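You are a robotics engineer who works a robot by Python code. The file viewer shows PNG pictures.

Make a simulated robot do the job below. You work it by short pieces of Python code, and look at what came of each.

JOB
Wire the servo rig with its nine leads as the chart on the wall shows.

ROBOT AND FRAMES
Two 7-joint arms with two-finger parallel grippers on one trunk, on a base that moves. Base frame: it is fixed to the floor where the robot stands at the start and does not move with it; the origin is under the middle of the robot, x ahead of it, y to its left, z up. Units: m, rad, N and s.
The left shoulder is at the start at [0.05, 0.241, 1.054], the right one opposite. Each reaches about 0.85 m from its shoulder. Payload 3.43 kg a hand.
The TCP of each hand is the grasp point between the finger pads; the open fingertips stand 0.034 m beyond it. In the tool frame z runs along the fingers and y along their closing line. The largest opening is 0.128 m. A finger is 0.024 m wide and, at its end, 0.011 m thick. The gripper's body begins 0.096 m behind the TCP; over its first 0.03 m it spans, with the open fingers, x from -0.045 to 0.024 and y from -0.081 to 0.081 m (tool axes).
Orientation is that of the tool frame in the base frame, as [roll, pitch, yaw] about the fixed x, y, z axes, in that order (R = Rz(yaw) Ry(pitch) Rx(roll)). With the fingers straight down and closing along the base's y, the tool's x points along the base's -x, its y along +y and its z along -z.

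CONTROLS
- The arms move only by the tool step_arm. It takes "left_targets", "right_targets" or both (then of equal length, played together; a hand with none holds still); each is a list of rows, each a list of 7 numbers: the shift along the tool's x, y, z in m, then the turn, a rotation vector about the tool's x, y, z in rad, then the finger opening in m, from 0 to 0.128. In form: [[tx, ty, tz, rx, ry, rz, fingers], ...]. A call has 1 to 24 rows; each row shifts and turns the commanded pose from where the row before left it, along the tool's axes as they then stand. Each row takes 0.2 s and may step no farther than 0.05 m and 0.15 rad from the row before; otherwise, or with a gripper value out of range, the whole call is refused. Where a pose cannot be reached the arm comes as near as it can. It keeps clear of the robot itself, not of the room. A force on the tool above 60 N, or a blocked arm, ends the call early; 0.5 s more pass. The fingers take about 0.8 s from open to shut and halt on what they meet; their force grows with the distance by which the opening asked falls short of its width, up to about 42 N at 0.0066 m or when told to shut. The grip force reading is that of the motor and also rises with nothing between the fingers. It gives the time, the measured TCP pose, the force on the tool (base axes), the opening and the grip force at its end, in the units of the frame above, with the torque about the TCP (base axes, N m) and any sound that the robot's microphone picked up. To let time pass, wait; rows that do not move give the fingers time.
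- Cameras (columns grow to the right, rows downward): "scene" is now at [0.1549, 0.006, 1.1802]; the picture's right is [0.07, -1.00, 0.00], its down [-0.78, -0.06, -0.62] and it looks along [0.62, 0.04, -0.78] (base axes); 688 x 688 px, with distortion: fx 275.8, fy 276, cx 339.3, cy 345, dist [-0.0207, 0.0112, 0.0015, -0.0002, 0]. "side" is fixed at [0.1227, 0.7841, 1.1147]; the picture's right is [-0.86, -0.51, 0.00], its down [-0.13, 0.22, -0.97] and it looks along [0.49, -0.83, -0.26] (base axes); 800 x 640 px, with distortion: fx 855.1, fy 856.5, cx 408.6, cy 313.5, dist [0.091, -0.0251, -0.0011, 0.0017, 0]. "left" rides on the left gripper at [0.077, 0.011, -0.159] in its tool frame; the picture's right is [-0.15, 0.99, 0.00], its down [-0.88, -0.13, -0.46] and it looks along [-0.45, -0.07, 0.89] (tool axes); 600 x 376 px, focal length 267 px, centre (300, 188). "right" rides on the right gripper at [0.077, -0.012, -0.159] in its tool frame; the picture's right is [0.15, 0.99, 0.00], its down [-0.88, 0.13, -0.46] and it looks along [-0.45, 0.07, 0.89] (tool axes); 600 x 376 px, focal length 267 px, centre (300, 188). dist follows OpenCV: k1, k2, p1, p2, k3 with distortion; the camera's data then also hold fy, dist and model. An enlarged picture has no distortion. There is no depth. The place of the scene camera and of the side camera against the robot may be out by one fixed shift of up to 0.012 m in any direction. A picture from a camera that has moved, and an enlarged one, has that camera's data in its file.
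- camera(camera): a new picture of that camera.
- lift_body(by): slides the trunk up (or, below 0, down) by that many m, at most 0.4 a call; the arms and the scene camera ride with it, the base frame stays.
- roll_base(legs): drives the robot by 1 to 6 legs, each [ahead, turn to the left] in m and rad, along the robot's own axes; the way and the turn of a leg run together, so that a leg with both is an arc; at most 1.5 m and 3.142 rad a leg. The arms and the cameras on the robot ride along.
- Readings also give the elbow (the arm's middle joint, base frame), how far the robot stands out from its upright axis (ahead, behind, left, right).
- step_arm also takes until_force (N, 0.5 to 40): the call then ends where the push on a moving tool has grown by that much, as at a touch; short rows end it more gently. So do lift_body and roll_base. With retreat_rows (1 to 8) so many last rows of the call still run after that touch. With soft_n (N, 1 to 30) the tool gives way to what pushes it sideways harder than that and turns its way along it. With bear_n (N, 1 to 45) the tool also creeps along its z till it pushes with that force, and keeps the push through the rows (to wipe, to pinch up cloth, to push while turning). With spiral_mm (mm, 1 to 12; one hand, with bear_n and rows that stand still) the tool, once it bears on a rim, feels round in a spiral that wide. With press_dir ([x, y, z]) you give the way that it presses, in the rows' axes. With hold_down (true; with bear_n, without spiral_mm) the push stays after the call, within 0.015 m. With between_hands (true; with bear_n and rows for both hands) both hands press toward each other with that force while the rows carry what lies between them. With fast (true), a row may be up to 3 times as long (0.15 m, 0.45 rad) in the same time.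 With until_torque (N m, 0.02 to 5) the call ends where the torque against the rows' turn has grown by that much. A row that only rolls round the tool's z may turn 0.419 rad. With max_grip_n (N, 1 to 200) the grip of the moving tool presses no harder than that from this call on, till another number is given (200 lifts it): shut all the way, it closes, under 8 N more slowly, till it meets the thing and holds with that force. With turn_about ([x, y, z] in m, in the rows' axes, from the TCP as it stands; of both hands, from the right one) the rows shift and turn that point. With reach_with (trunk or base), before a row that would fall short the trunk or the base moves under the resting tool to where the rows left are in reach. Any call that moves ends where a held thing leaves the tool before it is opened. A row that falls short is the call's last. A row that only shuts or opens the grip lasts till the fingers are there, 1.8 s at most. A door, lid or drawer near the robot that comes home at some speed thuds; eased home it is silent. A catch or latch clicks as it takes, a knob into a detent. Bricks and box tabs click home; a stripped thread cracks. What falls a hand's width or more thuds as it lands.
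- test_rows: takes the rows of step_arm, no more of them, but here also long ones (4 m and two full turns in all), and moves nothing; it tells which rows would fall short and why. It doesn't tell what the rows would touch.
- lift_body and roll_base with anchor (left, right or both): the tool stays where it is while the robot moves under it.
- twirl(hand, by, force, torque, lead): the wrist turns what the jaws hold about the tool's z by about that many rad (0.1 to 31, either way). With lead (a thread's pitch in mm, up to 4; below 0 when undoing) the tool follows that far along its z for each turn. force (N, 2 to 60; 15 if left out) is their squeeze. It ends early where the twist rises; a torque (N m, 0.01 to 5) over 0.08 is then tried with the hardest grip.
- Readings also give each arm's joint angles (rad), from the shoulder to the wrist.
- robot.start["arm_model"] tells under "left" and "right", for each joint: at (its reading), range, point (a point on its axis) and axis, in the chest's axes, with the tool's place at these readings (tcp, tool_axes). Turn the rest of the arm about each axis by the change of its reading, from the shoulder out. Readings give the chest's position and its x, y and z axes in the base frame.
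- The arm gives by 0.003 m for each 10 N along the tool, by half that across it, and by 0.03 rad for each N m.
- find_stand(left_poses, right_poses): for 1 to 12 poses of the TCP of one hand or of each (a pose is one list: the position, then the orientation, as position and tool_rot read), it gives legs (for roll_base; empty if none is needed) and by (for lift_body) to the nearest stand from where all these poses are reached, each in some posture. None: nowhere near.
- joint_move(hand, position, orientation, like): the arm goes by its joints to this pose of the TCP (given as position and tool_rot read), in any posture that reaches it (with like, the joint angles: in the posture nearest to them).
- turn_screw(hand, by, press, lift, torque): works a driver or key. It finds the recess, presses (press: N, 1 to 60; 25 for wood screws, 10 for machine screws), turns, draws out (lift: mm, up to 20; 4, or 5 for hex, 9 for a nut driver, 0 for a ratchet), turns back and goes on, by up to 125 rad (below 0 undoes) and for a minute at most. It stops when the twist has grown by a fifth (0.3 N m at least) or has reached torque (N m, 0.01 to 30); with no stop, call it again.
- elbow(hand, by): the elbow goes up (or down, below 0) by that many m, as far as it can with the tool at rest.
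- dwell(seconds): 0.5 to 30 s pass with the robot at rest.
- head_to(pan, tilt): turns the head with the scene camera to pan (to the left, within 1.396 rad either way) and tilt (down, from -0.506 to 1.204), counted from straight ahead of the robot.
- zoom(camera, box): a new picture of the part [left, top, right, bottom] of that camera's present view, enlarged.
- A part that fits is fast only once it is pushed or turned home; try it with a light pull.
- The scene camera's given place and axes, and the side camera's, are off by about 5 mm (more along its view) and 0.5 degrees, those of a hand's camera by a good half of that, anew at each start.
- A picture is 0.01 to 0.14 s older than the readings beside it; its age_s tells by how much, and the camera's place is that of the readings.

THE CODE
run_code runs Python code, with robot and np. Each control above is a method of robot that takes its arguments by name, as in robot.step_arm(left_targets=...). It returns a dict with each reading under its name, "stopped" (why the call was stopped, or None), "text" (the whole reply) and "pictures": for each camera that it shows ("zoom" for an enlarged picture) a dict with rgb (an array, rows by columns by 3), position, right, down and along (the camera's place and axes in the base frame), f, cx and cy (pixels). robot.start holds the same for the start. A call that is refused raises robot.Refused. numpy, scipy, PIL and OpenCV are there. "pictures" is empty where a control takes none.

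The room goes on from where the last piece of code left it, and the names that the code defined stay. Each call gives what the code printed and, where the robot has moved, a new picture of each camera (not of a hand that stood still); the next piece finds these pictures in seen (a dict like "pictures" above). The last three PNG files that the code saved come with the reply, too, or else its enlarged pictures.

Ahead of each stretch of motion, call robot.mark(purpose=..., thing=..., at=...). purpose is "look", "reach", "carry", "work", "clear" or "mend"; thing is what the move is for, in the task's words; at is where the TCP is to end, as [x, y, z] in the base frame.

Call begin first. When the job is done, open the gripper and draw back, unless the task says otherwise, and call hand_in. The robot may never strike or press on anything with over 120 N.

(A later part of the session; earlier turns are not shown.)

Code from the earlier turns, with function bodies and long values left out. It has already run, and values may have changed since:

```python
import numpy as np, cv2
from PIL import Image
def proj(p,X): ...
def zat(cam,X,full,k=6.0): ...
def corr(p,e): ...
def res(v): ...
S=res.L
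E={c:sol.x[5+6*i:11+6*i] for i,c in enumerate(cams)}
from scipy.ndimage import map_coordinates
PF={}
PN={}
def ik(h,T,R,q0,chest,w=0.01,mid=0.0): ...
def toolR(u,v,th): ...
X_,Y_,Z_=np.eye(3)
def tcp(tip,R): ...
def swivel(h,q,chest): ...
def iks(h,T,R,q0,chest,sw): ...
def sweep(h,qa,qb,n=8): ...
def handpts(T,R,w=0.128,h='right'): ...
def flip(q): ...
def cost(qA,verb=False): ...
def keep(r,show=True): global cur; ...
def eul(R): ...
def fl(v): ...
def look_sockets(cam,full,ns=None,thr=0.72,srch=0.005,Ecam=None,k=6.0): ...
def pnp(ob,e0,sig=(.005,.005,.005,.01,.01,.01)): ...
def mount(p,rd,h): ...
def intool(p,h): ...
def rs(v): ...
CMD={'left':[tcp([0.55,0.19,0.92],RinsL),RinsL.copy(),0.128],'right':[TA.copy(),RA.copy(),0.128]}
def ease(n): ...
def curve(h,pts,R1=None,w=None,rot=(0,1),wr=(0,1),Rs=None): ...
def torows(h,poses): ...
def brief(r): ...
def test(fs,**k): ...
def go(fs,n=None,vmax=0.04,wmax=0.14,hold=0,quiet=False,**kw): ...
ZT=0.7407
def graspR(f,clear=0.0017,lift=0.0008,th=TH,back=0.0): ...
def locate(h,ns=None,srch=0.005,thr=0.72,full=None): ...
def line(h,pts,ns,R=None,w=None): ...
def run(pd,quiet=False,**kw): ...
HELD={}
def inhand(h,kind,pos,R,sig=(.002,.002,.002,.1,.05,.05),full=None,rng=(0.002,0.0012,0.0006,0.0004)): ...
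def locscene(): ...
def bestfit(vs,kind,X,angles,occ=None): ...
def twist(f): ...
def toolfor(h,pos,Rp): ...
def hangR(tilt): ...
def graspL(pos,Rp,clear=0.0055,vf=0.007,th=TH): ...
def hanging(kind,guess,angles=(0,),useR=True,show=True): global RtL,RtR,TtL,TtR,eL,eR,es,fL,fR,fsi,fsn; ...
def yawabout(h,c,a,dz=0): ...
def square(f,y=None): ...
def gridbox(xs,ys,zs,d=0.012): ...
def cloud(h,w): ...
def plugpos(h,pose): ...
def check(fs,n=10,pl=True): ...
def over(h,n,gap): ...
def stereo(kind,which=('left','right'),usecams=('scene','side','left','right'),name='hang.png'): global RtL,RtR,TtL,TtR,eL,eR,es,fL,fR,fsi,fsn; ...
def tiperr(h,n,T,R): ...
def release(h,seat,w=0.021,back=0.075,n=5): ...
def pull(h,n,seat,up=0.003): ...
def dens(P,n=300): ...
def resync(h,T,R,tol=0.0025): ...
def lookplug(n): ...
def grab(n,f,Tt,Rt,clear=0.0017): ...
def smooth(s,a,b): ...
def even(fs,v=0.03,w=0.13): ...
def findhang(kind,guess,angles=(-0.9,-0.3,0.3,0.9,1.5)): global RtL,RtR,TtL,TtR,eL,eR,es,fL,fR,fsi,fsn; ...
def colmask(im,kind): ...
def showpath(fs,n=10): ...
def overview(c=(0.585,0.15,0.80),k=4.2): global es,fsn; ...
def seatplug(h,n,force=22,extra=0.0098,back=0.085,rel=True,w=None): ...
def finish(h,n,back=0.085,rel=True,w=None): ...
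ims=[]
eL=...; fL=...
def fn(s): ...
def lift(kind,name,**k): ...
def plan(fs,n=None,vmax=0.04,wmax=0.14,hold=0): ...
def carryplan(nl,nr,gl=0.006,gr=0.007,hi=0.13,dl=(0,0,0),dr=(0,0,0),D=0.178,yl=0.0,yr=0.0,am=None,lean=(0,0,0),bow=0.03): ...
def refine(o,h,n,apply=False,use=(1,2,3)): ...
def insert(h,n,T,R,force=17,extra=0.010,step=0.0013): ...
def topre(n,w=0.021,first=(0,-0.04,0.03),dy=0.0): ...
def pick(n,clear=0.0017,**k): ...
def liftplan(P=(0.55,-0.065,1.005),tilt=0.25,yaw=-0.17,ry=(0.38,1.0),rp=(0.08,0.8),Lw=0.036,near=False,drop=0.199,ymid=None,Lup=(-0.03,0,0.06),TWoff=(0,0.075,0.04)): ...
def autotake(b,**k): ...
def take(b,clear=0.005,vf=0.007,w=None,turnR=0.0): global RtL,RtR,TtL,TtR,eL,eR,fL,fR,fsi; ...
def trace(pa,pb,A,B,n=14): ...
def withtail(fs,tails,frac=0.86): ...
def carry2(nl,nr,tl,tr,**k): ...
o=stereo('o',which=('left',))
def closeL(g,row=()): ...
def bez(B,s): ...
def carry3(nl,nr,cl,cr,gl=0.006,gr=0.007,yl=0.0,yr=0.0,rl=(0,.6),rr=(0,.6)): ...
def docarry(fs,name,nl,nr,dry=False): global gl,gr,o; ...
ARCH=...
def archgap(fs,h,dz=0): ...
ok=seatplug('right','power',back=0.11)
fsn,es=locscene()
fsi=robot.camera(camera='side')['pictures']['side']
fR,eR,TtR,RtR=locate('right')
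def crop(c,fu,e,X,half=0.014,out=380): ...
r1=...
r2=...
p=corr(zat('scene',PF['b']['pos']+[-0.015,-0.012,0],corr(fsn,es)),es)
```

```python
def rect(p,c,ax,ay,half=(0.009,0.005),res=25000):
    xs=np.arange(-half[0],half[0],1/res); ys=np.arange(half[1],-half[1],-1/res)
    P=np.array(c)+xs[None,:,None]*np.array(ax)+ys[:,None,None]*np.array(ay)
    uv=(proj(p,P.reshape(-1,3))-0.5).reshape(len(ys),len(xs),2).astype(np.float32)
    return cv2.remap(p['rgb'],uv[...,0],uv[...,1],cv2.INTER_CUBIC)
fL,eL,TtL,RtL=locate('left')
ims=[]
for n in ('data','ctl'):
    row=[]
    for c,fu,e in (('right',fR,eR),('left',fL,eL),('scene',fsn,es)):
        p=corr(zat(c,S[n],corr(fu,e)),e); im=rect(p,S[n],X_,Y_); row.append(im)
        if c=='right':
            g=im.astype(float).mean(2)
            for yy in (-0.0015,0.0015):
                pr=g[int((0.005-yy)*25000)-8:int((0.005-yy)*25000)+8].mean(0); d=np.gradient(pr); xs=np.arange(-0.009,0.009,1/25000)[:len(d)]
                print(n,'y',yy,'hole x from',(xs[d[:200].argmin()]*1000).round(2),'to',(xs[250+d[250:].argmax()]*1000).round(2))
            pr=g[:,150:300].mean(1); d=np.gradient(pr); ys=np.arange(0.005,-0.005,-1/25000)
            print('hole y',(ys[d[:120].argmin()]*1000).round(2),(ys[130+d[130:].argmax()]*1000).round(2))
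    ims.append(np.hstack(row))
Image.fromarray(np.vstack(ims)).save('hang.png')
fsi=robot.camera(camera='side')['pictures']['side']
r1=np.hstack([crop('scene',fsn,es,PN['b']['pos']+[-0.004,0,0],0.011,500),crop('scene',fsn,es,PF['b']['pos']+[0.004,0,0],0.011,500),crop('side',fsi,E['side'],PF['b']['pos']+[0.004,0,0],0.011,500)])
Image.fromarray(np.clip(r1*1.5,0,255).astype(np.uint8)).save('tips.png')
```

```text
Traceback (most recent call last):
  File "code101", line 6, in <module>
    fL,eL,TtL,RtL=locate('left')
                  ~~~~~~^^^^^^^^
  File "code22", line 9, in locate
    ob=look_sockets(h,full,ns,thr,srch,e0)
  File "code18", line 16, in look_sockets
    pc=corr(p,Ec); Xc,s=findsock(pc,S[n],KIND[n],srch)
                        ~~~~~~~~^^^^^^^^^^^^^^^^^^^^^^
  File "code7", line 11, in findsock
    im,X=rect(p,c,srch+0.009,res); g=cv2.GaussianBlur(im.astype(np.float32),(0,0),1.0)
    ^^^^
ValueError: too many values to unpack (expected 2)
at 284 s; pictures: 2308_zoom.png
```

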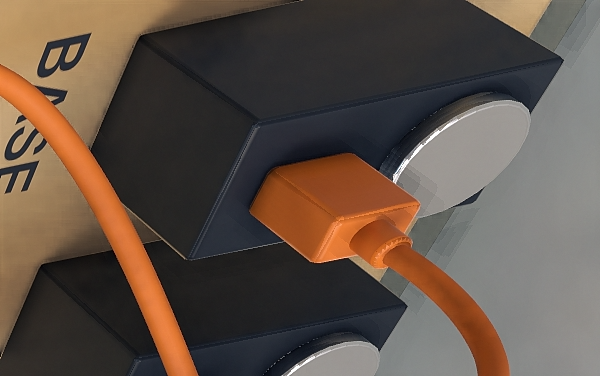

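```python
import linecache,re,ast
rect2=rect
def defs(name):
    out=[]
    for i in range(1,110):
        src=''.join(linecache.getlines('code%d'%i))
        if not src: continue
        try: t=ast.parse(src)
        except Exception: continue
        for nd in t.body:
            if isinstance(nd,ast.FunctionDef) and nd.name==name: out.append((i,ast.get_source_segment(src,nd)))
    return out
for nm in ('rect','crop','archgap','defs'):
    for i,s in defs(nm): print(nm,i); print(s[:600])
```

```text
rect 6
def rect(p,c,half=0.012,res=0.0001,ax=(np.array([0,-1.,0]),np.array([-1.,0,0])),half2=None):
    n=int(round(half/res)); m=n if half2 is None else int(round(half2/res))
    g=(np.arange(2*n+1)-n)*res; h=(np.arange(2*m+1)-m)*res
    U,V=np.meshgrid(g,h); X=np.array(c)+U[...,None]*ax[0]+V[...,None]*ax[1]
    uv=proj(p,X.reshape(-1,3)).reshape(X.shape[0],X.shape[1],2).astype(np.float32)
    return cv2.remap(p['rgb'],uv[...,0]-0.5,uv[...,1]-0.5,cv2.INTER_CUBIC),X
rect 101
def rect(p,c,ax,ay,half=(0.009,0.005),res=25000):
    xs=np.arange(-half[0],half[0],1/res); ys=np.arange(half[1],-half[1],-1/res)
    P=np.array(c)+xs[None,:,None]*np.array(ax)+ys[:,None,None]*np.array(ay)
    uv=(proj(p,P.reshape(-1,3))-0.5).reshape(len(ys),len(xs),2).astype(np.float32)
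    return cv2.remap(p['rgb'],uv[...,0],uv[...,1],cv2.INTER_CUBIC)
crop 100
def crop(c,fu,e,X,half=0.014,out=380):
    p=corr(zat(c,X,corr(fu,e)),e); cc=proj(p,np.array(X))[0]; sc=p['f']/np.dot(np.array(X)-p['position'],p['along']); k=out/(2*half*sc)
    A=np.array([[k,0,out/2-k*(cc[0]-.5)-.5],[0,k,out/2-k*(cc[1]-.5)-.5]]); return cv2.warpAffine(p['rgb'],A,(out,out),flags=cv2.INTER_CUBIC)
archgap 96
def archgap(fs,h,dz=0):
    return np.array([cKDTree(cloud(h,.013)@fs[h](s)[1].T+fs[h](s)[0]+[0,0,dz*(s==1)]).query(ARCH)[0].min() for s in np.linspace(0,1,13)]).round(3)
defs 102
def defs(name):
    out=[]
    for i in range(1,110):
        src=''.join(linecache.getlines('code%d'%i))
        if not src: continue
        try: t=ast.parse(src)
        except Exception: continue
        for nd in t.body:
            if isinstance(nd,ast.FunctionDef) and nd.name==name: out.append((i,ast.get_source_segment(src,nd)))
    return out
at 284 s; pictures: none, as the robot has not moved
```

```python
exec(defs('rect')[0][1],globals())
fL,eL,TtL,RtL=locate('left')
ims=[]
for n in ('data','ctl'):
    row=[]
    for c,fu,e in (('right',fR,eR),('left',fL,eL),('scene',fsn,es)):
        p=corr(zat(c,S[n],corr(fu,e)),e); im=rect2(p,S[n],X_,Y_); row.append(im)
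        if c=='right':
            gg=im.astype(float).mean(2)
            for yy in (-0.0015,0.0015):
                pr=gg[int((0.005-yy)*25000)-8:int((0.005-yy)*25000)+8].mean(0); d=np.gradient(pr); xs=np.arange(-0.009,0.009,1/25000)[:len(d)]
                print(n,'y',yy,'hole x from',(xs[d[:200].argmin()]*1000).round(2),'to',(xs[250+d[250:].argmax()]*1000).round(2))
            pr=gg[:,150:300].mean(1); d=np.gradient(pr); ys=np.arange(0.005,-0.005,-1/25000)
            print('hole y',(ys[d[:120].argmin()]*1000).round(2),(ys[130+d[130:].argmax()]*1000).round(2))
    ims.append(np.hstack(row))
Image.fromarray(np.vstack(ims)).save('hang.png')
fsi=robot.camera(camera='side')['pictures']['side']
r1=np.hstack([crop('scene',fsn,es,PN['b']['pos']+[-0.004,0,0],0.011,500),crop('scene',fsn,es,PF['b']['pos']+[0.004,0,0],0.011,500),crop('side',fsi,E['side'],PF['b']['pos']+[0.004,0,0],0.011,500)])
Image.fromarray(np.clip(r1*1.5,0,255).astype(np.uint8)).save('tips.png')
```

```text
left sockets ['data', 'sensor'] res 0.04 tool-cmd mm [-0.3 -1.7 -0.6] rot mrad [ 2.9 -0.3  2. ]
data y -0.0015 hole x from -6.64 to 6.56
data y 0.0015 hole x from -6.64 to 6.68
hole y 2.84 -2.84
ctl y -0.0015 hole x from -6.64 to 6.52
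ctl y 0.0015 hole x from -6.64 to 6.68
hole y 2.84 -2.84
at 284 s; pictures: hang.png, tips.png
```

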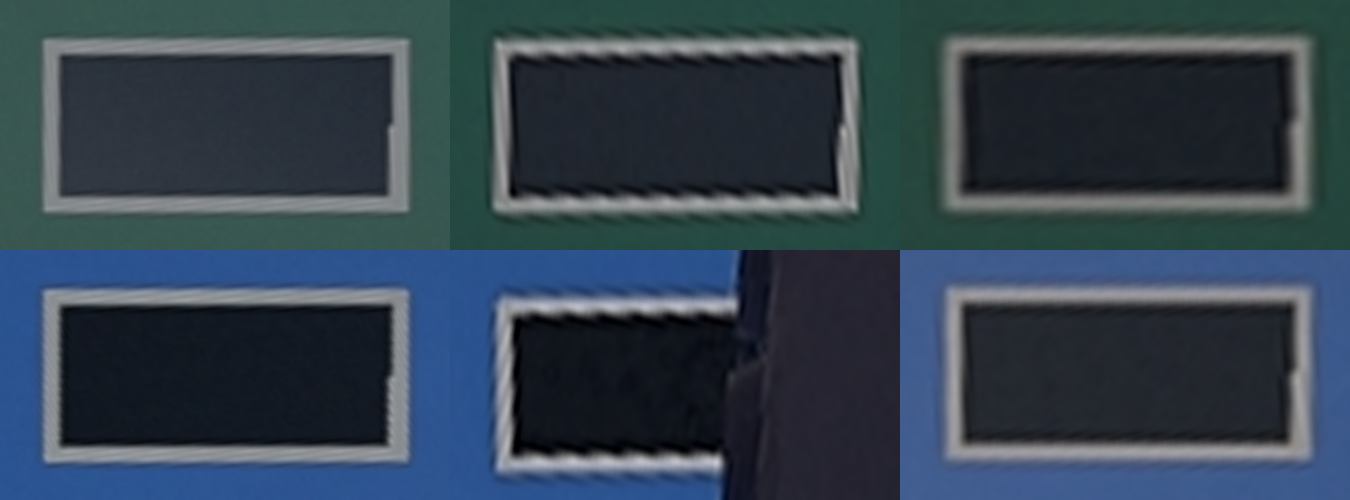

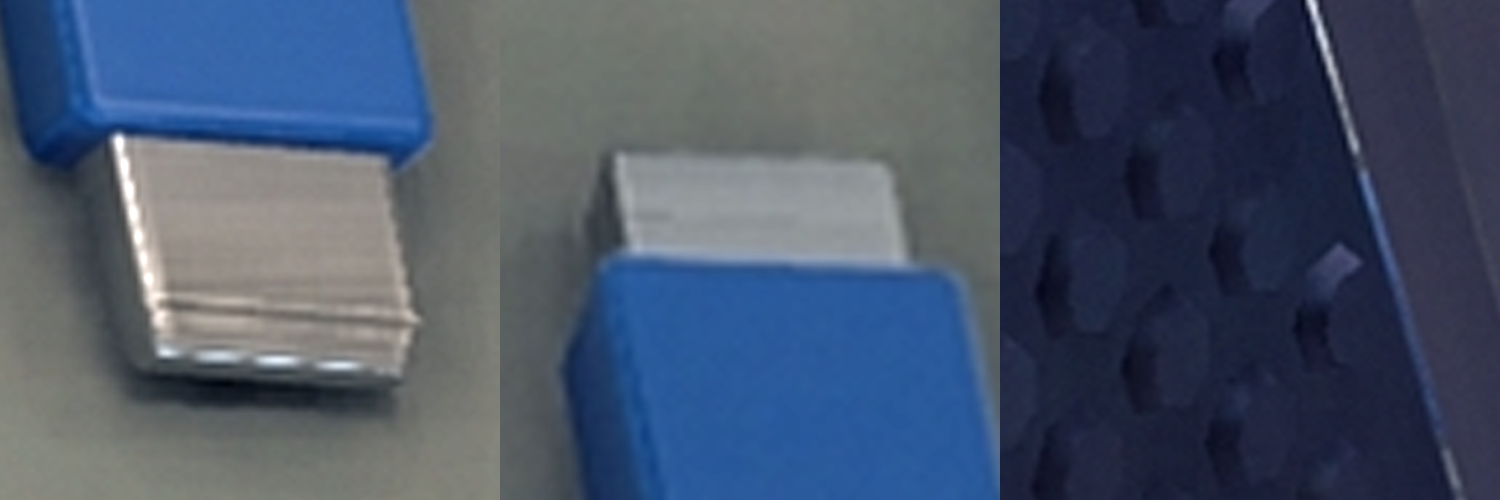

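```python
ARCH=np.vstack([ARCH,[[0.62,0.08,0.86],[0.635,0.06,0.845],[0.65,0.045,0.83],[0.653,0.039,0.81],[0.5585,0.056,0.80]]])
Tg,Rg=graspR(PF['b'],lift=0.0); Tpre=Tg+[-0.008,0,0.020]; T0=CMD['right'][0]; first=(0,-0.12,0.03)
fs={'right':curve('right',[T0+first,Tpre+[-0.03,-0.01,0.11],Tpre+[0,0,0.03],Tpre],Rg,0.0215,rot=(0.03,0.8),wr=(0,0.5))}
ag=archgap(fs,'right'); print(ag)
if ag.min()>0.025:
    g=pick('b',clear=0.002,w=0.0215,first=first)
```

```text
[0.047 0.044 0.059 0.08  0.098 0.126 0.146 0.162 0.159 0.16  0.165 0.163 0.162]
s, hand gap, xmax, zminL, zminR, plug distance
[[0.    0.1   0.2   0.3   0.4   0.5   0.6   0.7   0.8   0.9   1.   ]
 [0.103 0.157 0.223 0.278 0.303 0.324 0.33  0.341 0.361 0.367 0.369]
 [0.575 0.575 0.58  0.582 0.594 0.614 0.63  0.642 0.649 0.655 0.657]
 [0.89  0.89  0.89  0.89  0.89  0.89  0.89  0.89  0.89  0.89  0.89 ]
 [0.884 0.888 0.885 0.877 0.861 0.843 0.825 0.808 0.794 0.775 0.761]]
22 rows: every row is in reach
t 289.4 stopped=None
 left pos [0.4041, 0.2855, 0.9252] (cmd err [-0.5 -0.5 -0.3] mm) F [-0.1, 0.7, 0.0] Tq [0.0, 0.01, 0.03] w 0.0189 g 0.0 q [1.52, 1.51, -1.23, 2.15, -1.05, 1.55, 2.22]
 right pos [0.6185, -0.1785, 0.7865] (cmd err [-2.6 -2.3 -0.8] mm) F [-0.5, -0.2, 0.2] Tq [0.0, -0.05, 0.0] w 0.0217 g 0.0 q [1.65, 0.68, -2.26, 2.13, 0.08, -1.29, -1.07]
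  ! right joints allow a turn about the tool's z of: [5.934, -2.094]
right sockets [] res 9.00 tool-cmd mm [-2.7 -1.6 -1.4] rot mrad [-0.2 -3.9 -8. ]
plug [ 0.6662 -0.1746  0.7447] [ 1.      0.0039 -0.0006] (52, 0.014942839056262808) moved mm [-0.2683  1.7066 -0.019 ]
t 292.0 stopped=None
 left pos [0.4039, 0.2856, 0.9254] (cmd err [-0.7 -0.4 -0.1] mm) F [0.6, 0.0, 0.1] Tq [-0.04, 0.0, -0.01] w 0.0189 g 0.1 q [1.52, 1.51, -1.23, 2.15, -1.05, 1.55, 2.22]
 right pos [0.6293, -0.1755, 0.7682] (cmd err [-2.  -2.3  0.2] mm) F [0.1, 0.1, -0.5] Tq [0.01, 0.0, -0.02] w 0.0148 g 42.0 q [1.56, 0.68, -2.21, 2.06, 0.03, -1.26, -1.1]
  ! left_mean force: [-0.04, -0.12, 0.04] | right_mean force: [0.18, -0.23, 0.48] | right joints allow a turn about the tool's z of: [5.934, -2.269]
right sockets [] res 9.00 tool-cmd mm [-2.9 -1.7  0.3] rot mrad [-0.1 -4.8 -5. ]
held [-0.0031 -0.0003  0.0448] [ 0.4635 -0.0027  0.8861] (28, 0.019352191966721378)
at 292 s; pictures: scene, right, side, hang.png
```

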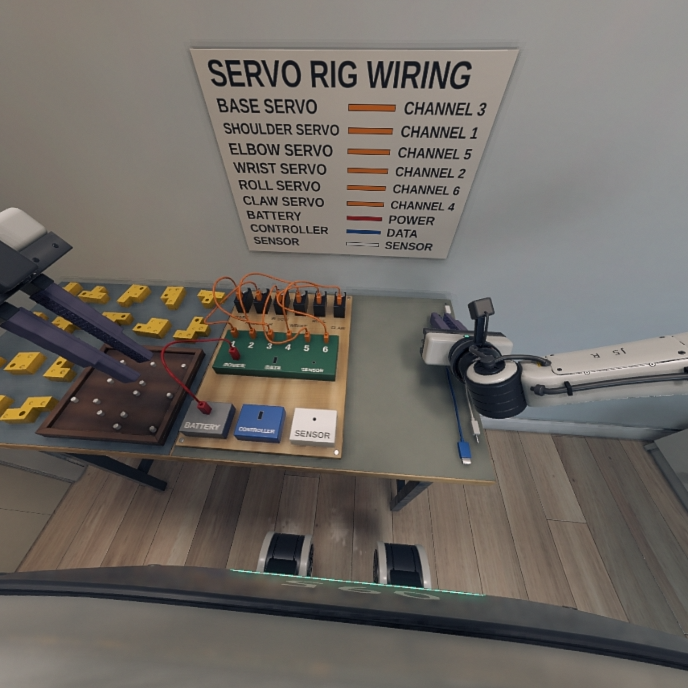

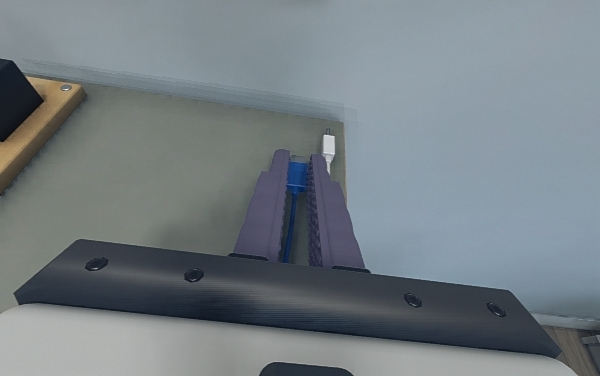

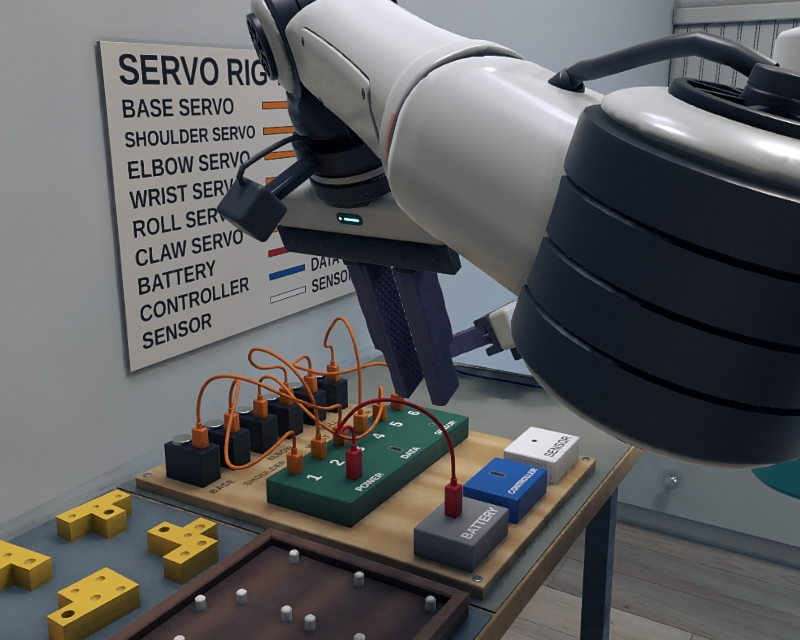

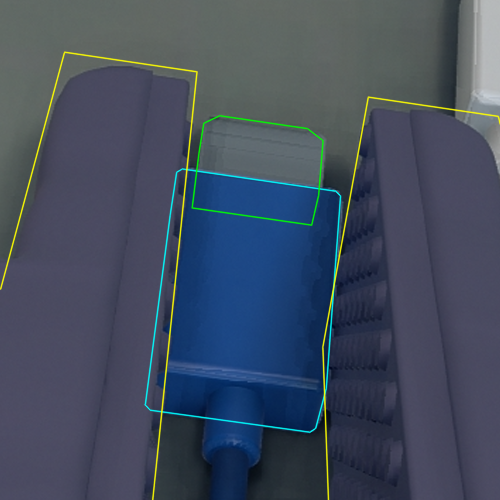

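```python
kw=dict(P=(0.54,-0.065,1.005),yaw=-0.30,TWoff=(0,0.075,0.055),Lup=(0.02,-0.06,0.04),ymid=-0.16)
fs,hang=liftplan(**kw); ag=archgap(fs,'left'); print(ag)
print(np.array([fs['left'](s)[0] for s in np.linspace(0,1,11)]).round(3).T)
print(np.array([plugpos('right',fs['right'](s)) for s in np.linspace(0,1,11)]).round(3).T)
if ag.min()>0.015: b=lift('b','blue controller lead',**kw)
```

```text
[0.177 0.177 0.177 0.177 0.175 0.165 0.149 0.115 0.081 0.048 0.033 0.039 0.037]
[[0.405 0.405 0.405 0.405 0.413 0.433 0.463 0.496 0.523 0.537 0.54 ]
 [0.286 0.286 0.286 0.286 0.267 0.237 0.198 0.156 0.117 0.087 0.068]
 [0.926 0.926 0.926 0.926 0.936 0.947 0.952 0.948 0.936 0.918 0.902]]
[[ 0.669  0.663  0.65   0.634  0.616  0.596  0.578  0.561  0.548  0.541  0.54 ]
 [-0.173 -0.172 -0.171 -0.167 -0.162 -0.155 -0.144 -0.13  -0.113 -0.091 -0.065]
 [ 0.744  0.781  0.817  0.852  0.886  0.918  0.946  0.969  0.987  1.     1.005]]
s, hand gap, xmax, zminL, zminR, plug distance
[[0.    0.1   0.2   0.3   0.4   0.5   0.6   0.7   0.8   0.9   1.   ]
 [0.371 0.365 0.361 0.367 0.35  0.317 0.287 0.253 0.213 0.176 0.127]
 [0.667 0.661 0.651 0.638 0.624 0.647 0.668 0.658 0.637 0.613 0.614]
 [0.89  0.89  0.89  0.89  0.9   0.911 0.916 0.913 0.9   0.883 0.866]
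 [0.741 0.778 0.816 0.855 0.891 0.926 0.956 0.978 0.994 1.007 1.012]]
max turn 0.13857194392487515
24 rows: every row is in reach
t 297.3 stopped=None
 left pos [0.5405, 0.0671, 0.9001] (cmd err [ 0.5 -1.3 -2.1] mm) F [-0.5, -0.3, 0.7] Tq [0.03, -0.02, 0.04] w 0.0355 g 0.1 q [1.54, 0.69, -1.36, 1.75, -1.32, 1.34, 2.62]
 right pos [0.5328, -0.0794, 1.0483] (cmd err [-2.9 -1.5  0.5] mm) F [0.8, -0.4, 0.0] Tq [-0.02, 0.0, -0.01] w 0.0148 g 42.5 q [2.32, 0.5, -1.89, 1.58, 2.27, -1.42, -0.27]
  ! left joints allow a turn about the tool's z of: [5.585, -0.349] | right joints allow a turn about the tool's z of: [3.665, -2.793]
left sockets ['sensor', 'ctl', 'sen'] res 0.06 tool-cmd mm [ 0.9 -1.2 -1.3] rot mrad [ 6.  -1.6 -3.5]
right sockets ['sensor', 'ctl', 'sen'] res 0.02 tool-cmd mm [-3.8 -1.  -0.5] rot mrad [-3.5 -3.5 -4.1]
blob [ 0.54   -0.0281  0.8125] 3.9490814208984375
hanging [ 0.5395 -0.0288  0.8031] [-0.0265 -0.0595 -0.9979] twist 86.6 (339, 0.07021814750285406)
at 300 s; pictures: scene, right, left, side, hang.png
```

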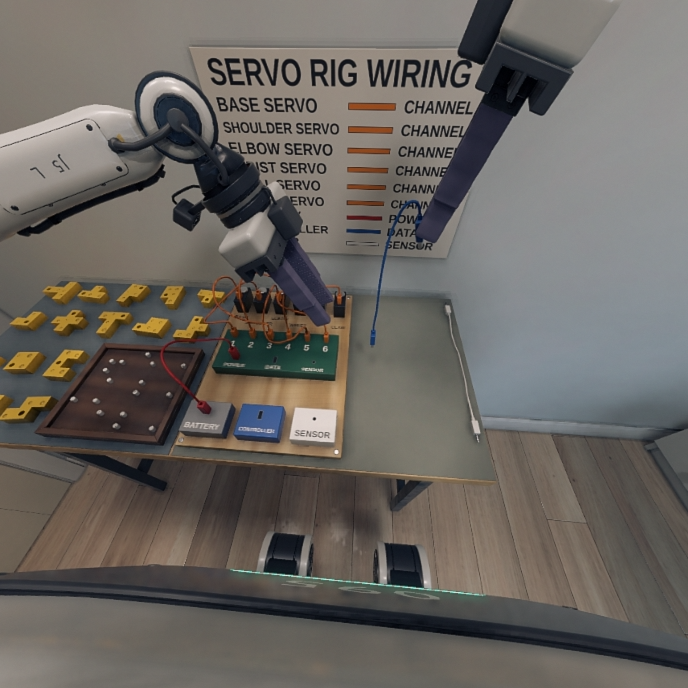

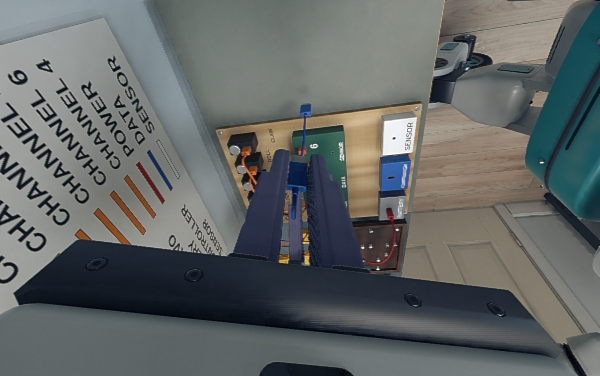

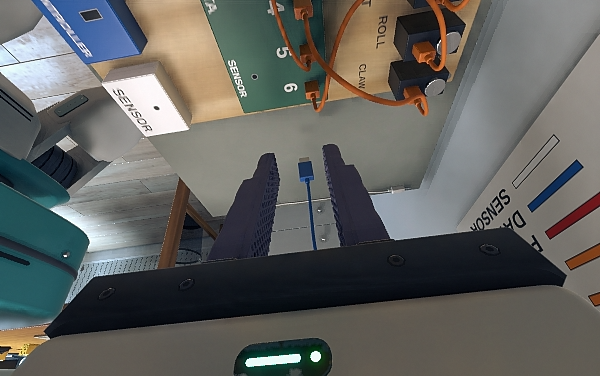

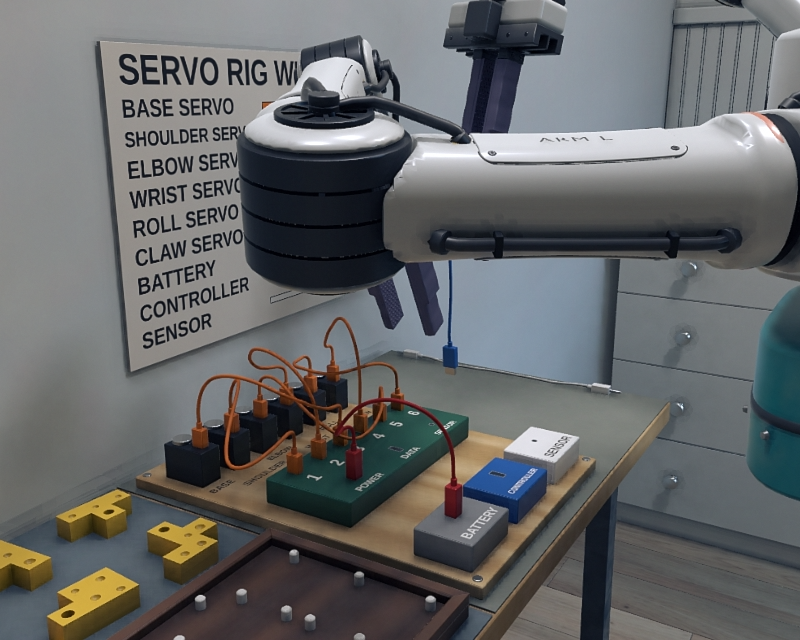

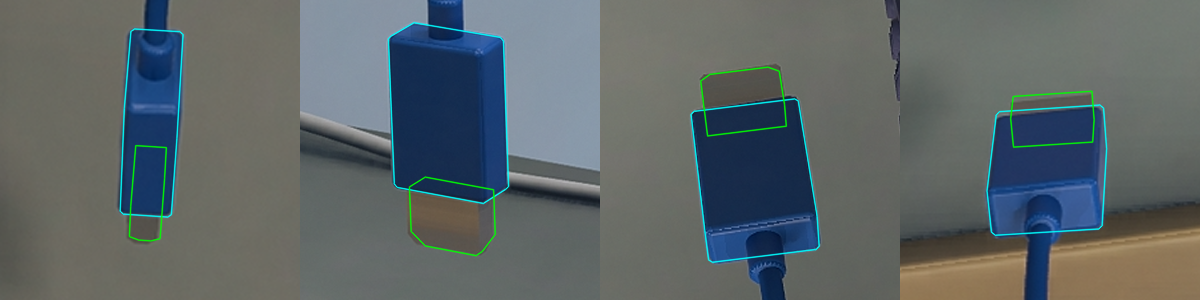

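```python
b['pos']=b['pos']+np.array([0.0012,0.001,0])*0
f=take(b,clear=0.006,vf=0.008)
print(HELD)
```

```text
left sockets ['sensor', 'sen'] res 0.01 tool-cmd mm [ 1.2 -0.5 -2.6] rot mrad [ 5.5  5.3 -2.3]
right sockets ['sensor', 'ctl', 'sen'] res 0.04 tool-cmd mm [-3.8 -1.  -0.5] rot mrad [-3.8 -3.5 -3.9]
in tool [0.0081 0.0007 0.0424] off mm [ 0.2986  0.6801 -0.6888] twist 86.4 (189, 0.06588932883945006)
t 302.7 stopped=None
 left pos [0.5417, -0.0141, 0.8442] (cmd err [ 2.3  0.2 -2.8] mm) F [-0.3, 0.2, 0.9] Tq [0.01, 0.02, 0.02] w 0.0149 g 41.9 q [1.46, 0.47, -1.44, 1.65, -1.44, 1.23, 2.65]
 right pos [0.5328, -0.0794, 1.0482] (cmd err [-2.9 -1.5  0.4] mm) F [0.0, 0.5, 0.2] Tq [-0.02, -0.01, -0.01] w 0.0148 g 41.7 q [2.32, 0.5, -1.89, 1.58, 2.27, -1.42, -0.27]
  ! left_mean force: [0.37, 0.34, -0.04] | right_mean force: [0.06, -0.05, -0.32] | left joints allow a turn about the tool's z of: [5.585, -0.349]
held [ 0.0081 -0.0004  0.0424] [ 0.4248 -0.0016  0.9053] (16, 0.09631192300759206)
{'right': {'pos': array([-0.0031, -0.0003,  0.0448]), 'R': array([[ 0.4635,  0.    ,  0.8861],
       [ 0.    , -1.    ,  0.    ],
       [ 0.8861,  0.    , -0.4635]]), 'd': array([0.0236, 0.0157, 0.0074, 0.0095, 0.0117, 0.0045]), 'q': (28, 0.019352191966721378), 'kind': 'b'}, 'left': {'pos': array([ 0.0081, -0.0004,  0.0424]), 'R': array([[ 0.4248,  0.    ,  0.9053],
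       [ 0.    , -1.    ,  0.    ],
       [ 0.9053,  0.    , -0.4248]]), 'd': array([0.0236, 0.0157, 0.0074, 0.0095, 0.0117, 0.0045]), 'q': (16, 0.09631192300759206), 'kind': 'b'}}
at 303 s; pictures: scene, left, side, hang.png
```

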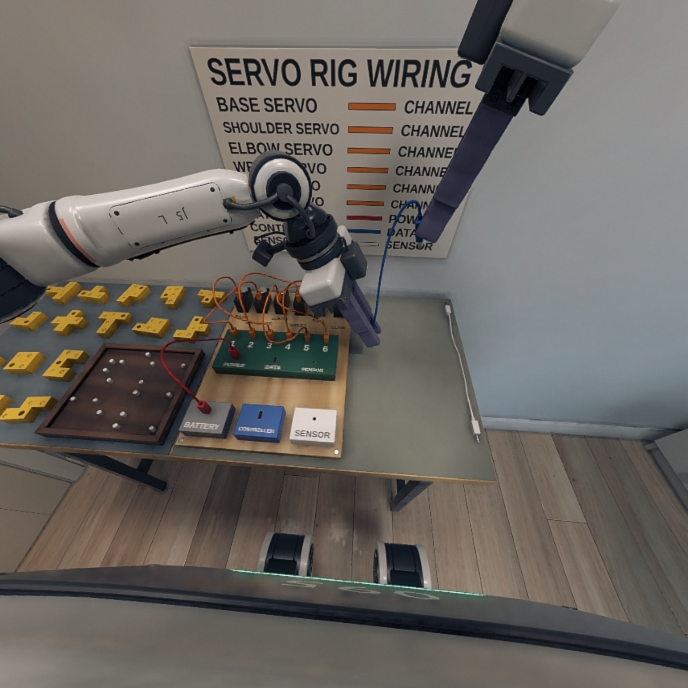

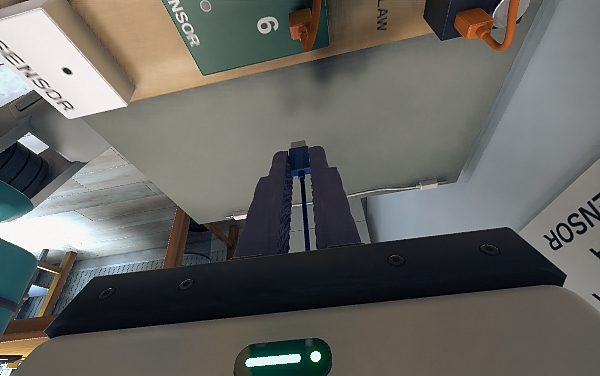

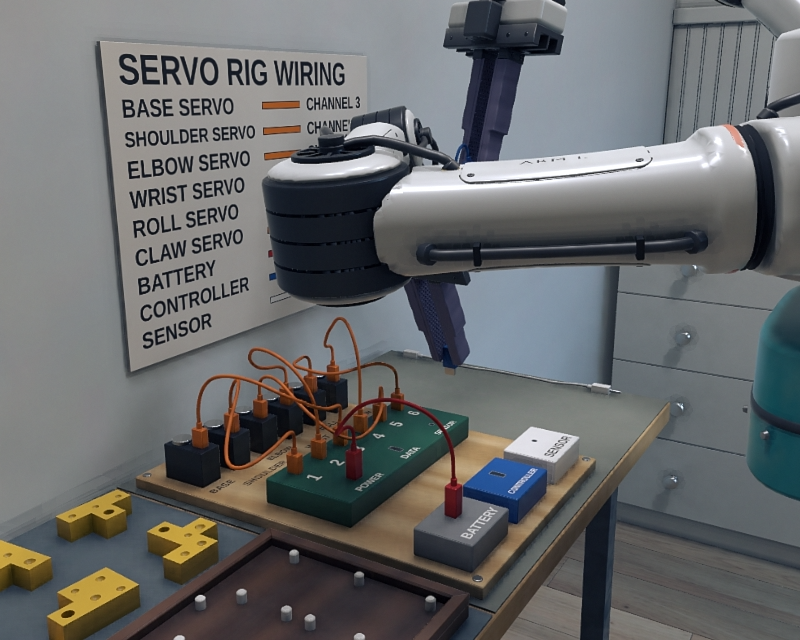

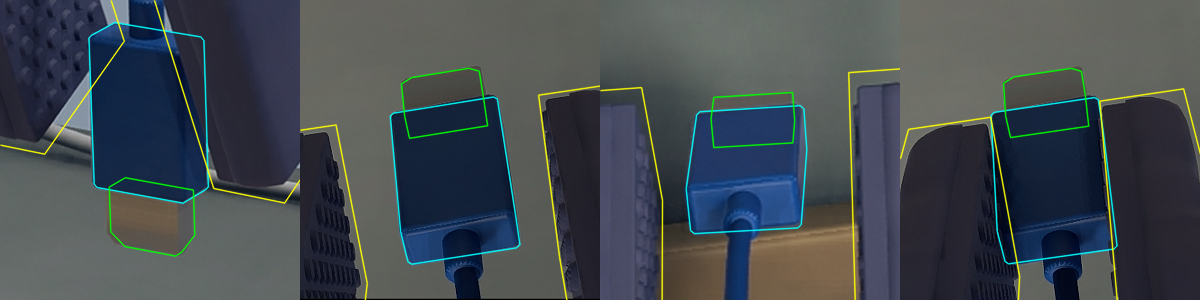

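```python
pa,pb=overview((0.46,0.18,0.80))
A=[(430,100),(428,150),(440,192),(462,209),(490,212),(540,203),(580,167),(605,150)]
B=[(x-688,y) for x,y in [(790,215),(830,252),(865,278),(900,289),(935,283),(962,260),(982,215),(987,180),(985,157)]]
trace(pa,pb,A,B,n=10)
cl=[(0.53,-0.025,0.87),(0.47,0.02,0.89),(0.41,0.10,0.89),(0.402,0.143,0.87),(0.402,0.143,0.83)]
cr=[(0.55,-0.11,1.02),(0.54,-0.09,1.0),(0.51,-0.01,0.95),(0.497,0.10,0.90),(0.503,0.135,0.835)]
fs=carry3('ctl','data',cl,cr)
docarry(fs,'blue','ctl','data',dry=True); print(archgap(fs,'left'),archgap(fs,'right',-0.016))
```

```text
[[0.584, 0.175, 0.809]]
[[0.572, 0.175, 0.801]]
[[0.56, 0.173, 0.793]]
[[0.548, 0.166, 0.788], [0.518, 0.151, 0.825]]
[[0.54, 0.153, 0.786], [0.527, 0.147, 0.803]]
[[0.54, 0.139, 0.787]]
[[0.549, 0.128, 0.779], [0.546, 0.126, 0.784]]
[[0.57, 0.121, 0.766], [0.545, 0.113, 0.797]]
[[0.59, 0.114, 0.76], [0.549, 0.102, 0.809]]
[[0.606, 0.105, 0.757], [0.557, 0.091, 0.813]]
s, hand gap, xmax, zminL, zminR, plug distance
[[0.    0.083 0.167 0.25  0.333 0.417 0.5   0.583 0.667 0.75  0.833 0.917 1.   ]
 [0.07  0.077 0.083 0.091 0.1   0.103 0.093 0.081 0.069 0.061 0.058 0.06  0.058]
 [0.619 0.61  0.61  0.607 0.602 0.596 0.59  0.585 0.581 0.578 0.578 0.579 0.581]
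 [0.811 0.839 0.859 0.873 0.88  0.883 0.881 0.875 0.865 0.851 0.835 0.817 0.798]
 [1.012 1.015 1.012 1.002 0.988 0.969 0.947 0.923 0.897 0.871 0.844 0.819 0.796]
 [0.203 0.186 0.173 0.162 0.153 0.144 0.134 0.124 0.114 0.107 0.103 0.103 0.105]]
[[ 0.538  0.529  0.513  0.493  0.472  0.452  0.435  0.421  0.412  0.406  0.403  0.402  0.402]
 [-0.027 -0.022 -0.008  0.011  0.034  0.058  0.082  0.103  0.12   0.133  0.14   0.143  0.143]
 [ 0.806  0.834  0.854  0.867  0.875  0.877  0.875  0.869  0.859  0.845  0.829  0.811  0.792]
 [ 0.54   0.543  0.542  0.538  0.532  0.525  0.518  0.511  0.507  0.504  0.504  0.505  0.507]
 [-0.065 -0.081 -0.084 -0.075 -0.056 -0.029  0.003  0.037  0.07   0.098  0.121  0.136  0.143]
 [ 1.005  1.009  1.006  0.997  0.984  0.965  0.944  0.92   0.895  0.868  0.842  0.816  0.793]]
16 rows: every row is in reach
not run 0.6186472202795403 0.20285695213381488
[0.053 0.075 0.076 0.08  0.09  0.105 0.111 0.115 0.117 0.114 0.111 0.108 0.106] [0.219 0.233 0.234 0.222 0.2   0.17  0.137 0.103 0.072 0.048 0.037 0.018 0.003]
at 303 s; pictures: scene, side, hang.png
```

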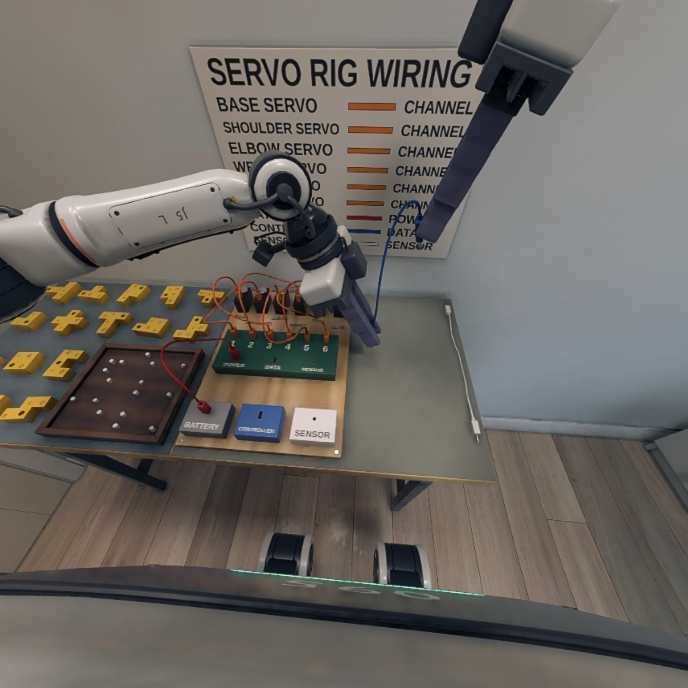

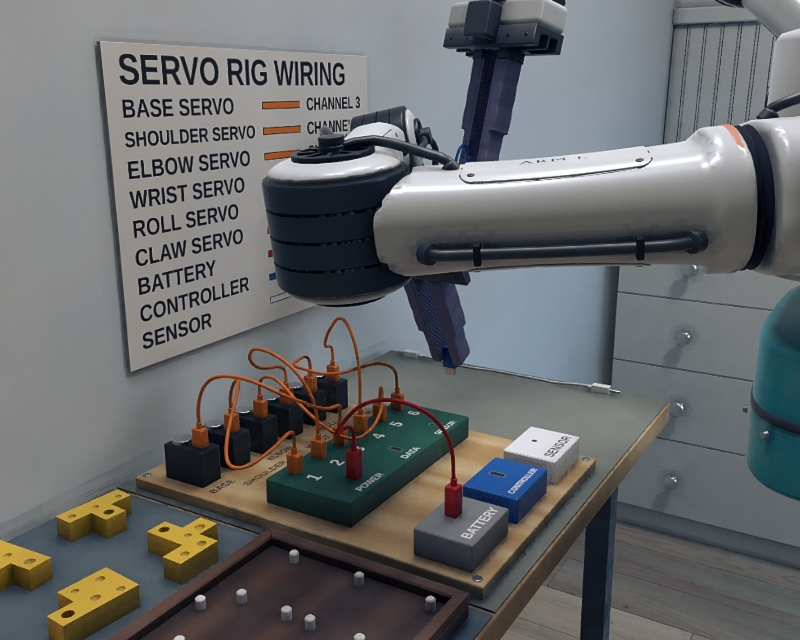

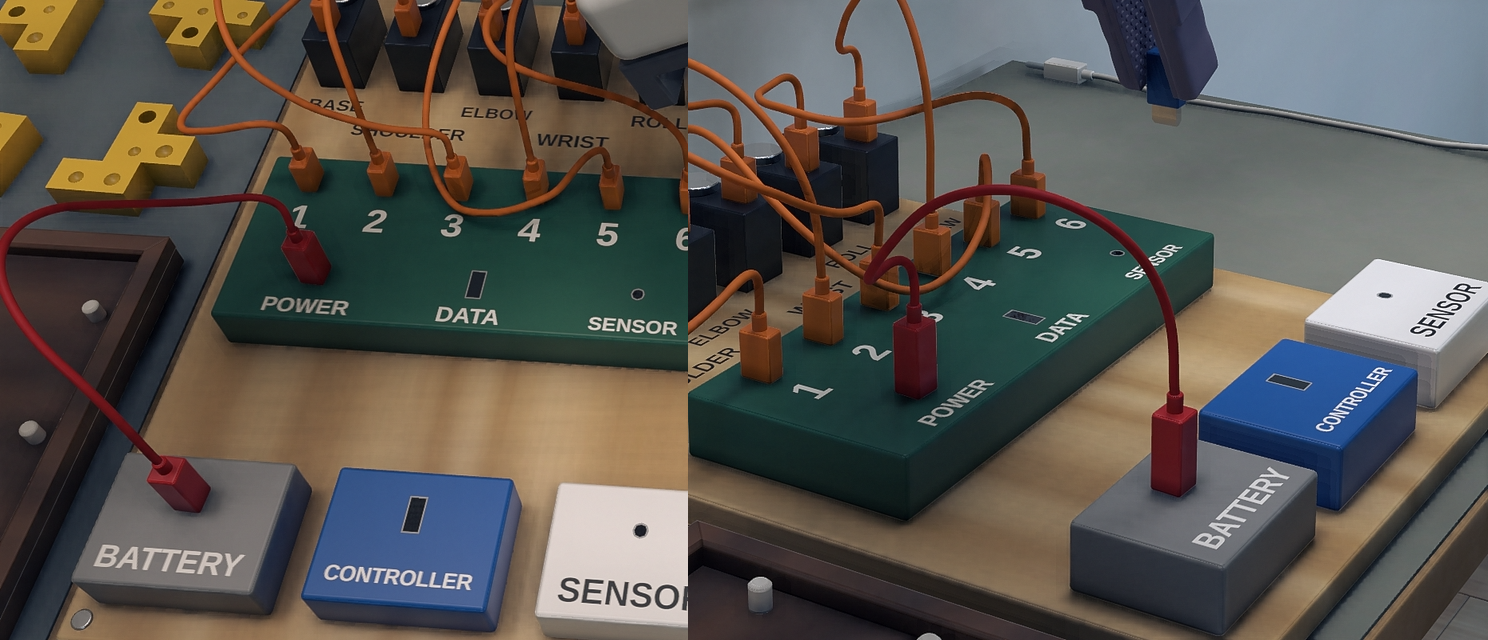

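```python
ARCH[12:15]=[[0.54,0.139,0.787],[0.545,0.113,0.797],[0.548,0.166,0.788]]
print(archgap(fs,'right',-0.016))
docarry(fs,'blue controller lead','ctl','data')
```

```text
[0.219 0.233 0.234 0.222 0.2   0.17  0.137 0.103 0.072 0.048 0.037 0.029 0.012]
s, hand gap, xmax, zminL, zminR, plug distance
[[0.    0.083 0.167 0.25  0.333 0.417 0.5   0.583 0.667 0.75  0.833 0.917 1.   ]
 [0.07  0.077 0.083 0.091 0.1   0.103 0.093 0.081 0.069 0.061 0.058 0.06  0.058]
 [0.619 0.61  0.61  0.607 0.602 0.596 0.59  0.585 0.581 0.578 0.578 0.579 0.581]
 [0.811 0.839 0.859 0.873 0.88  0.883 0.881 0.875 0.865 0.851 0.835 0.817 0.798]
 [1.012 1.015 1.012 1.002 0.988 0.969 0.947 0.923 0.897 0.871 0.844 0.819 0.796]
 [0.203 0.186 0.173 0.162 0.153 0.144 0.134 0.124 0.114 0.107 0.103 0.103 0.105]]
[[ 0.538  0.529  0.513  0.493  0.472  0.452  0.435  0.421  0.412  0.406  0.403  0.402  0.402]
 [-0.027 -0.022 -0.008  0.011  0.034  0.058  0.082  0.103  0.12   0.133  0.14   0.143  0.143]
 [ 0.806  0.834  0.854  0.867  0.875  0.877  0.875  0.869  0.859  0.845  0.829  0.811  0.792]
 [ 0.54   0.543  0.542  0.538  0.532  0.525  0.518  0.511  0.507  0.504  0.504  0.505  0.507]
 [-0.065 -0.081 -0.084 -0.075 -0.056 -0.029  0.003  0.037  0.07   0.098  0.121  0.136  0.143]
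 [ 1.005  1.009  1.006  0.997  0.984  0.965  0.944  0.92   0.895  0.868  0.842  0.816  0.793]]
16 rows: every row is in reach
t 306.4 stopped=None
 left pos [0.4038, 0.1543, 0.8328] (cmd err [ 1.   0.3 -1.4] mm) F [0.8, 0.7, 0.1] Tq [0.04, -0.01, -0.01] w 0.0149 g 41.7 q [1.39, 1.18, -1.41, 2.34, -1.45, 1.22, 2.7]
 right pos [0.5061, 0.1183, 0.83] (cmd err [-1.  -1.6 -1.7] mm) F [0.3, -0.8, -0.3] Tq [0.03, -0.03, 0.01] w 0.0148 g 42.2 q [1.89, 0.12, -2.0, 1.61, 2.05, -0.73, -0.31]
  ! left joints allow a turn about the tool's z of: [5.585, -0.175] | right joints allow a turn about the tool's z of: [3.84, -2.793]
left sockets ['data', 'ctl'] res 0.02 tool-cmd mm [ 0.5 -1.1 -2.1] rot mrad [ 3.8 -5.3 -0.8]
right sockets ['data', 'sensor', 'ctl', 'sen'] res 0.04 tool-cmd mm [-1.9 -1.9 -1. ] rot mrad [ 0.6 -1.9 -3.3]
left tip-socket [ 0.78 -0.89  3.85] multi-view shift mm [-0.05  0.32  0.14] axis [-0.0011  0.0085 -1.    ] (49, 0.060086553394873995)
right tip-socket [-1.77 -1.89  6.  ] multi-view shift mm [ 0.01 -0.15 -0.24] axis [ 0.0069 -0.0108 -0.9999] (64, 0.04201033047727658)
at 306 s; pictures: scene, right, left, side, hang.png
```

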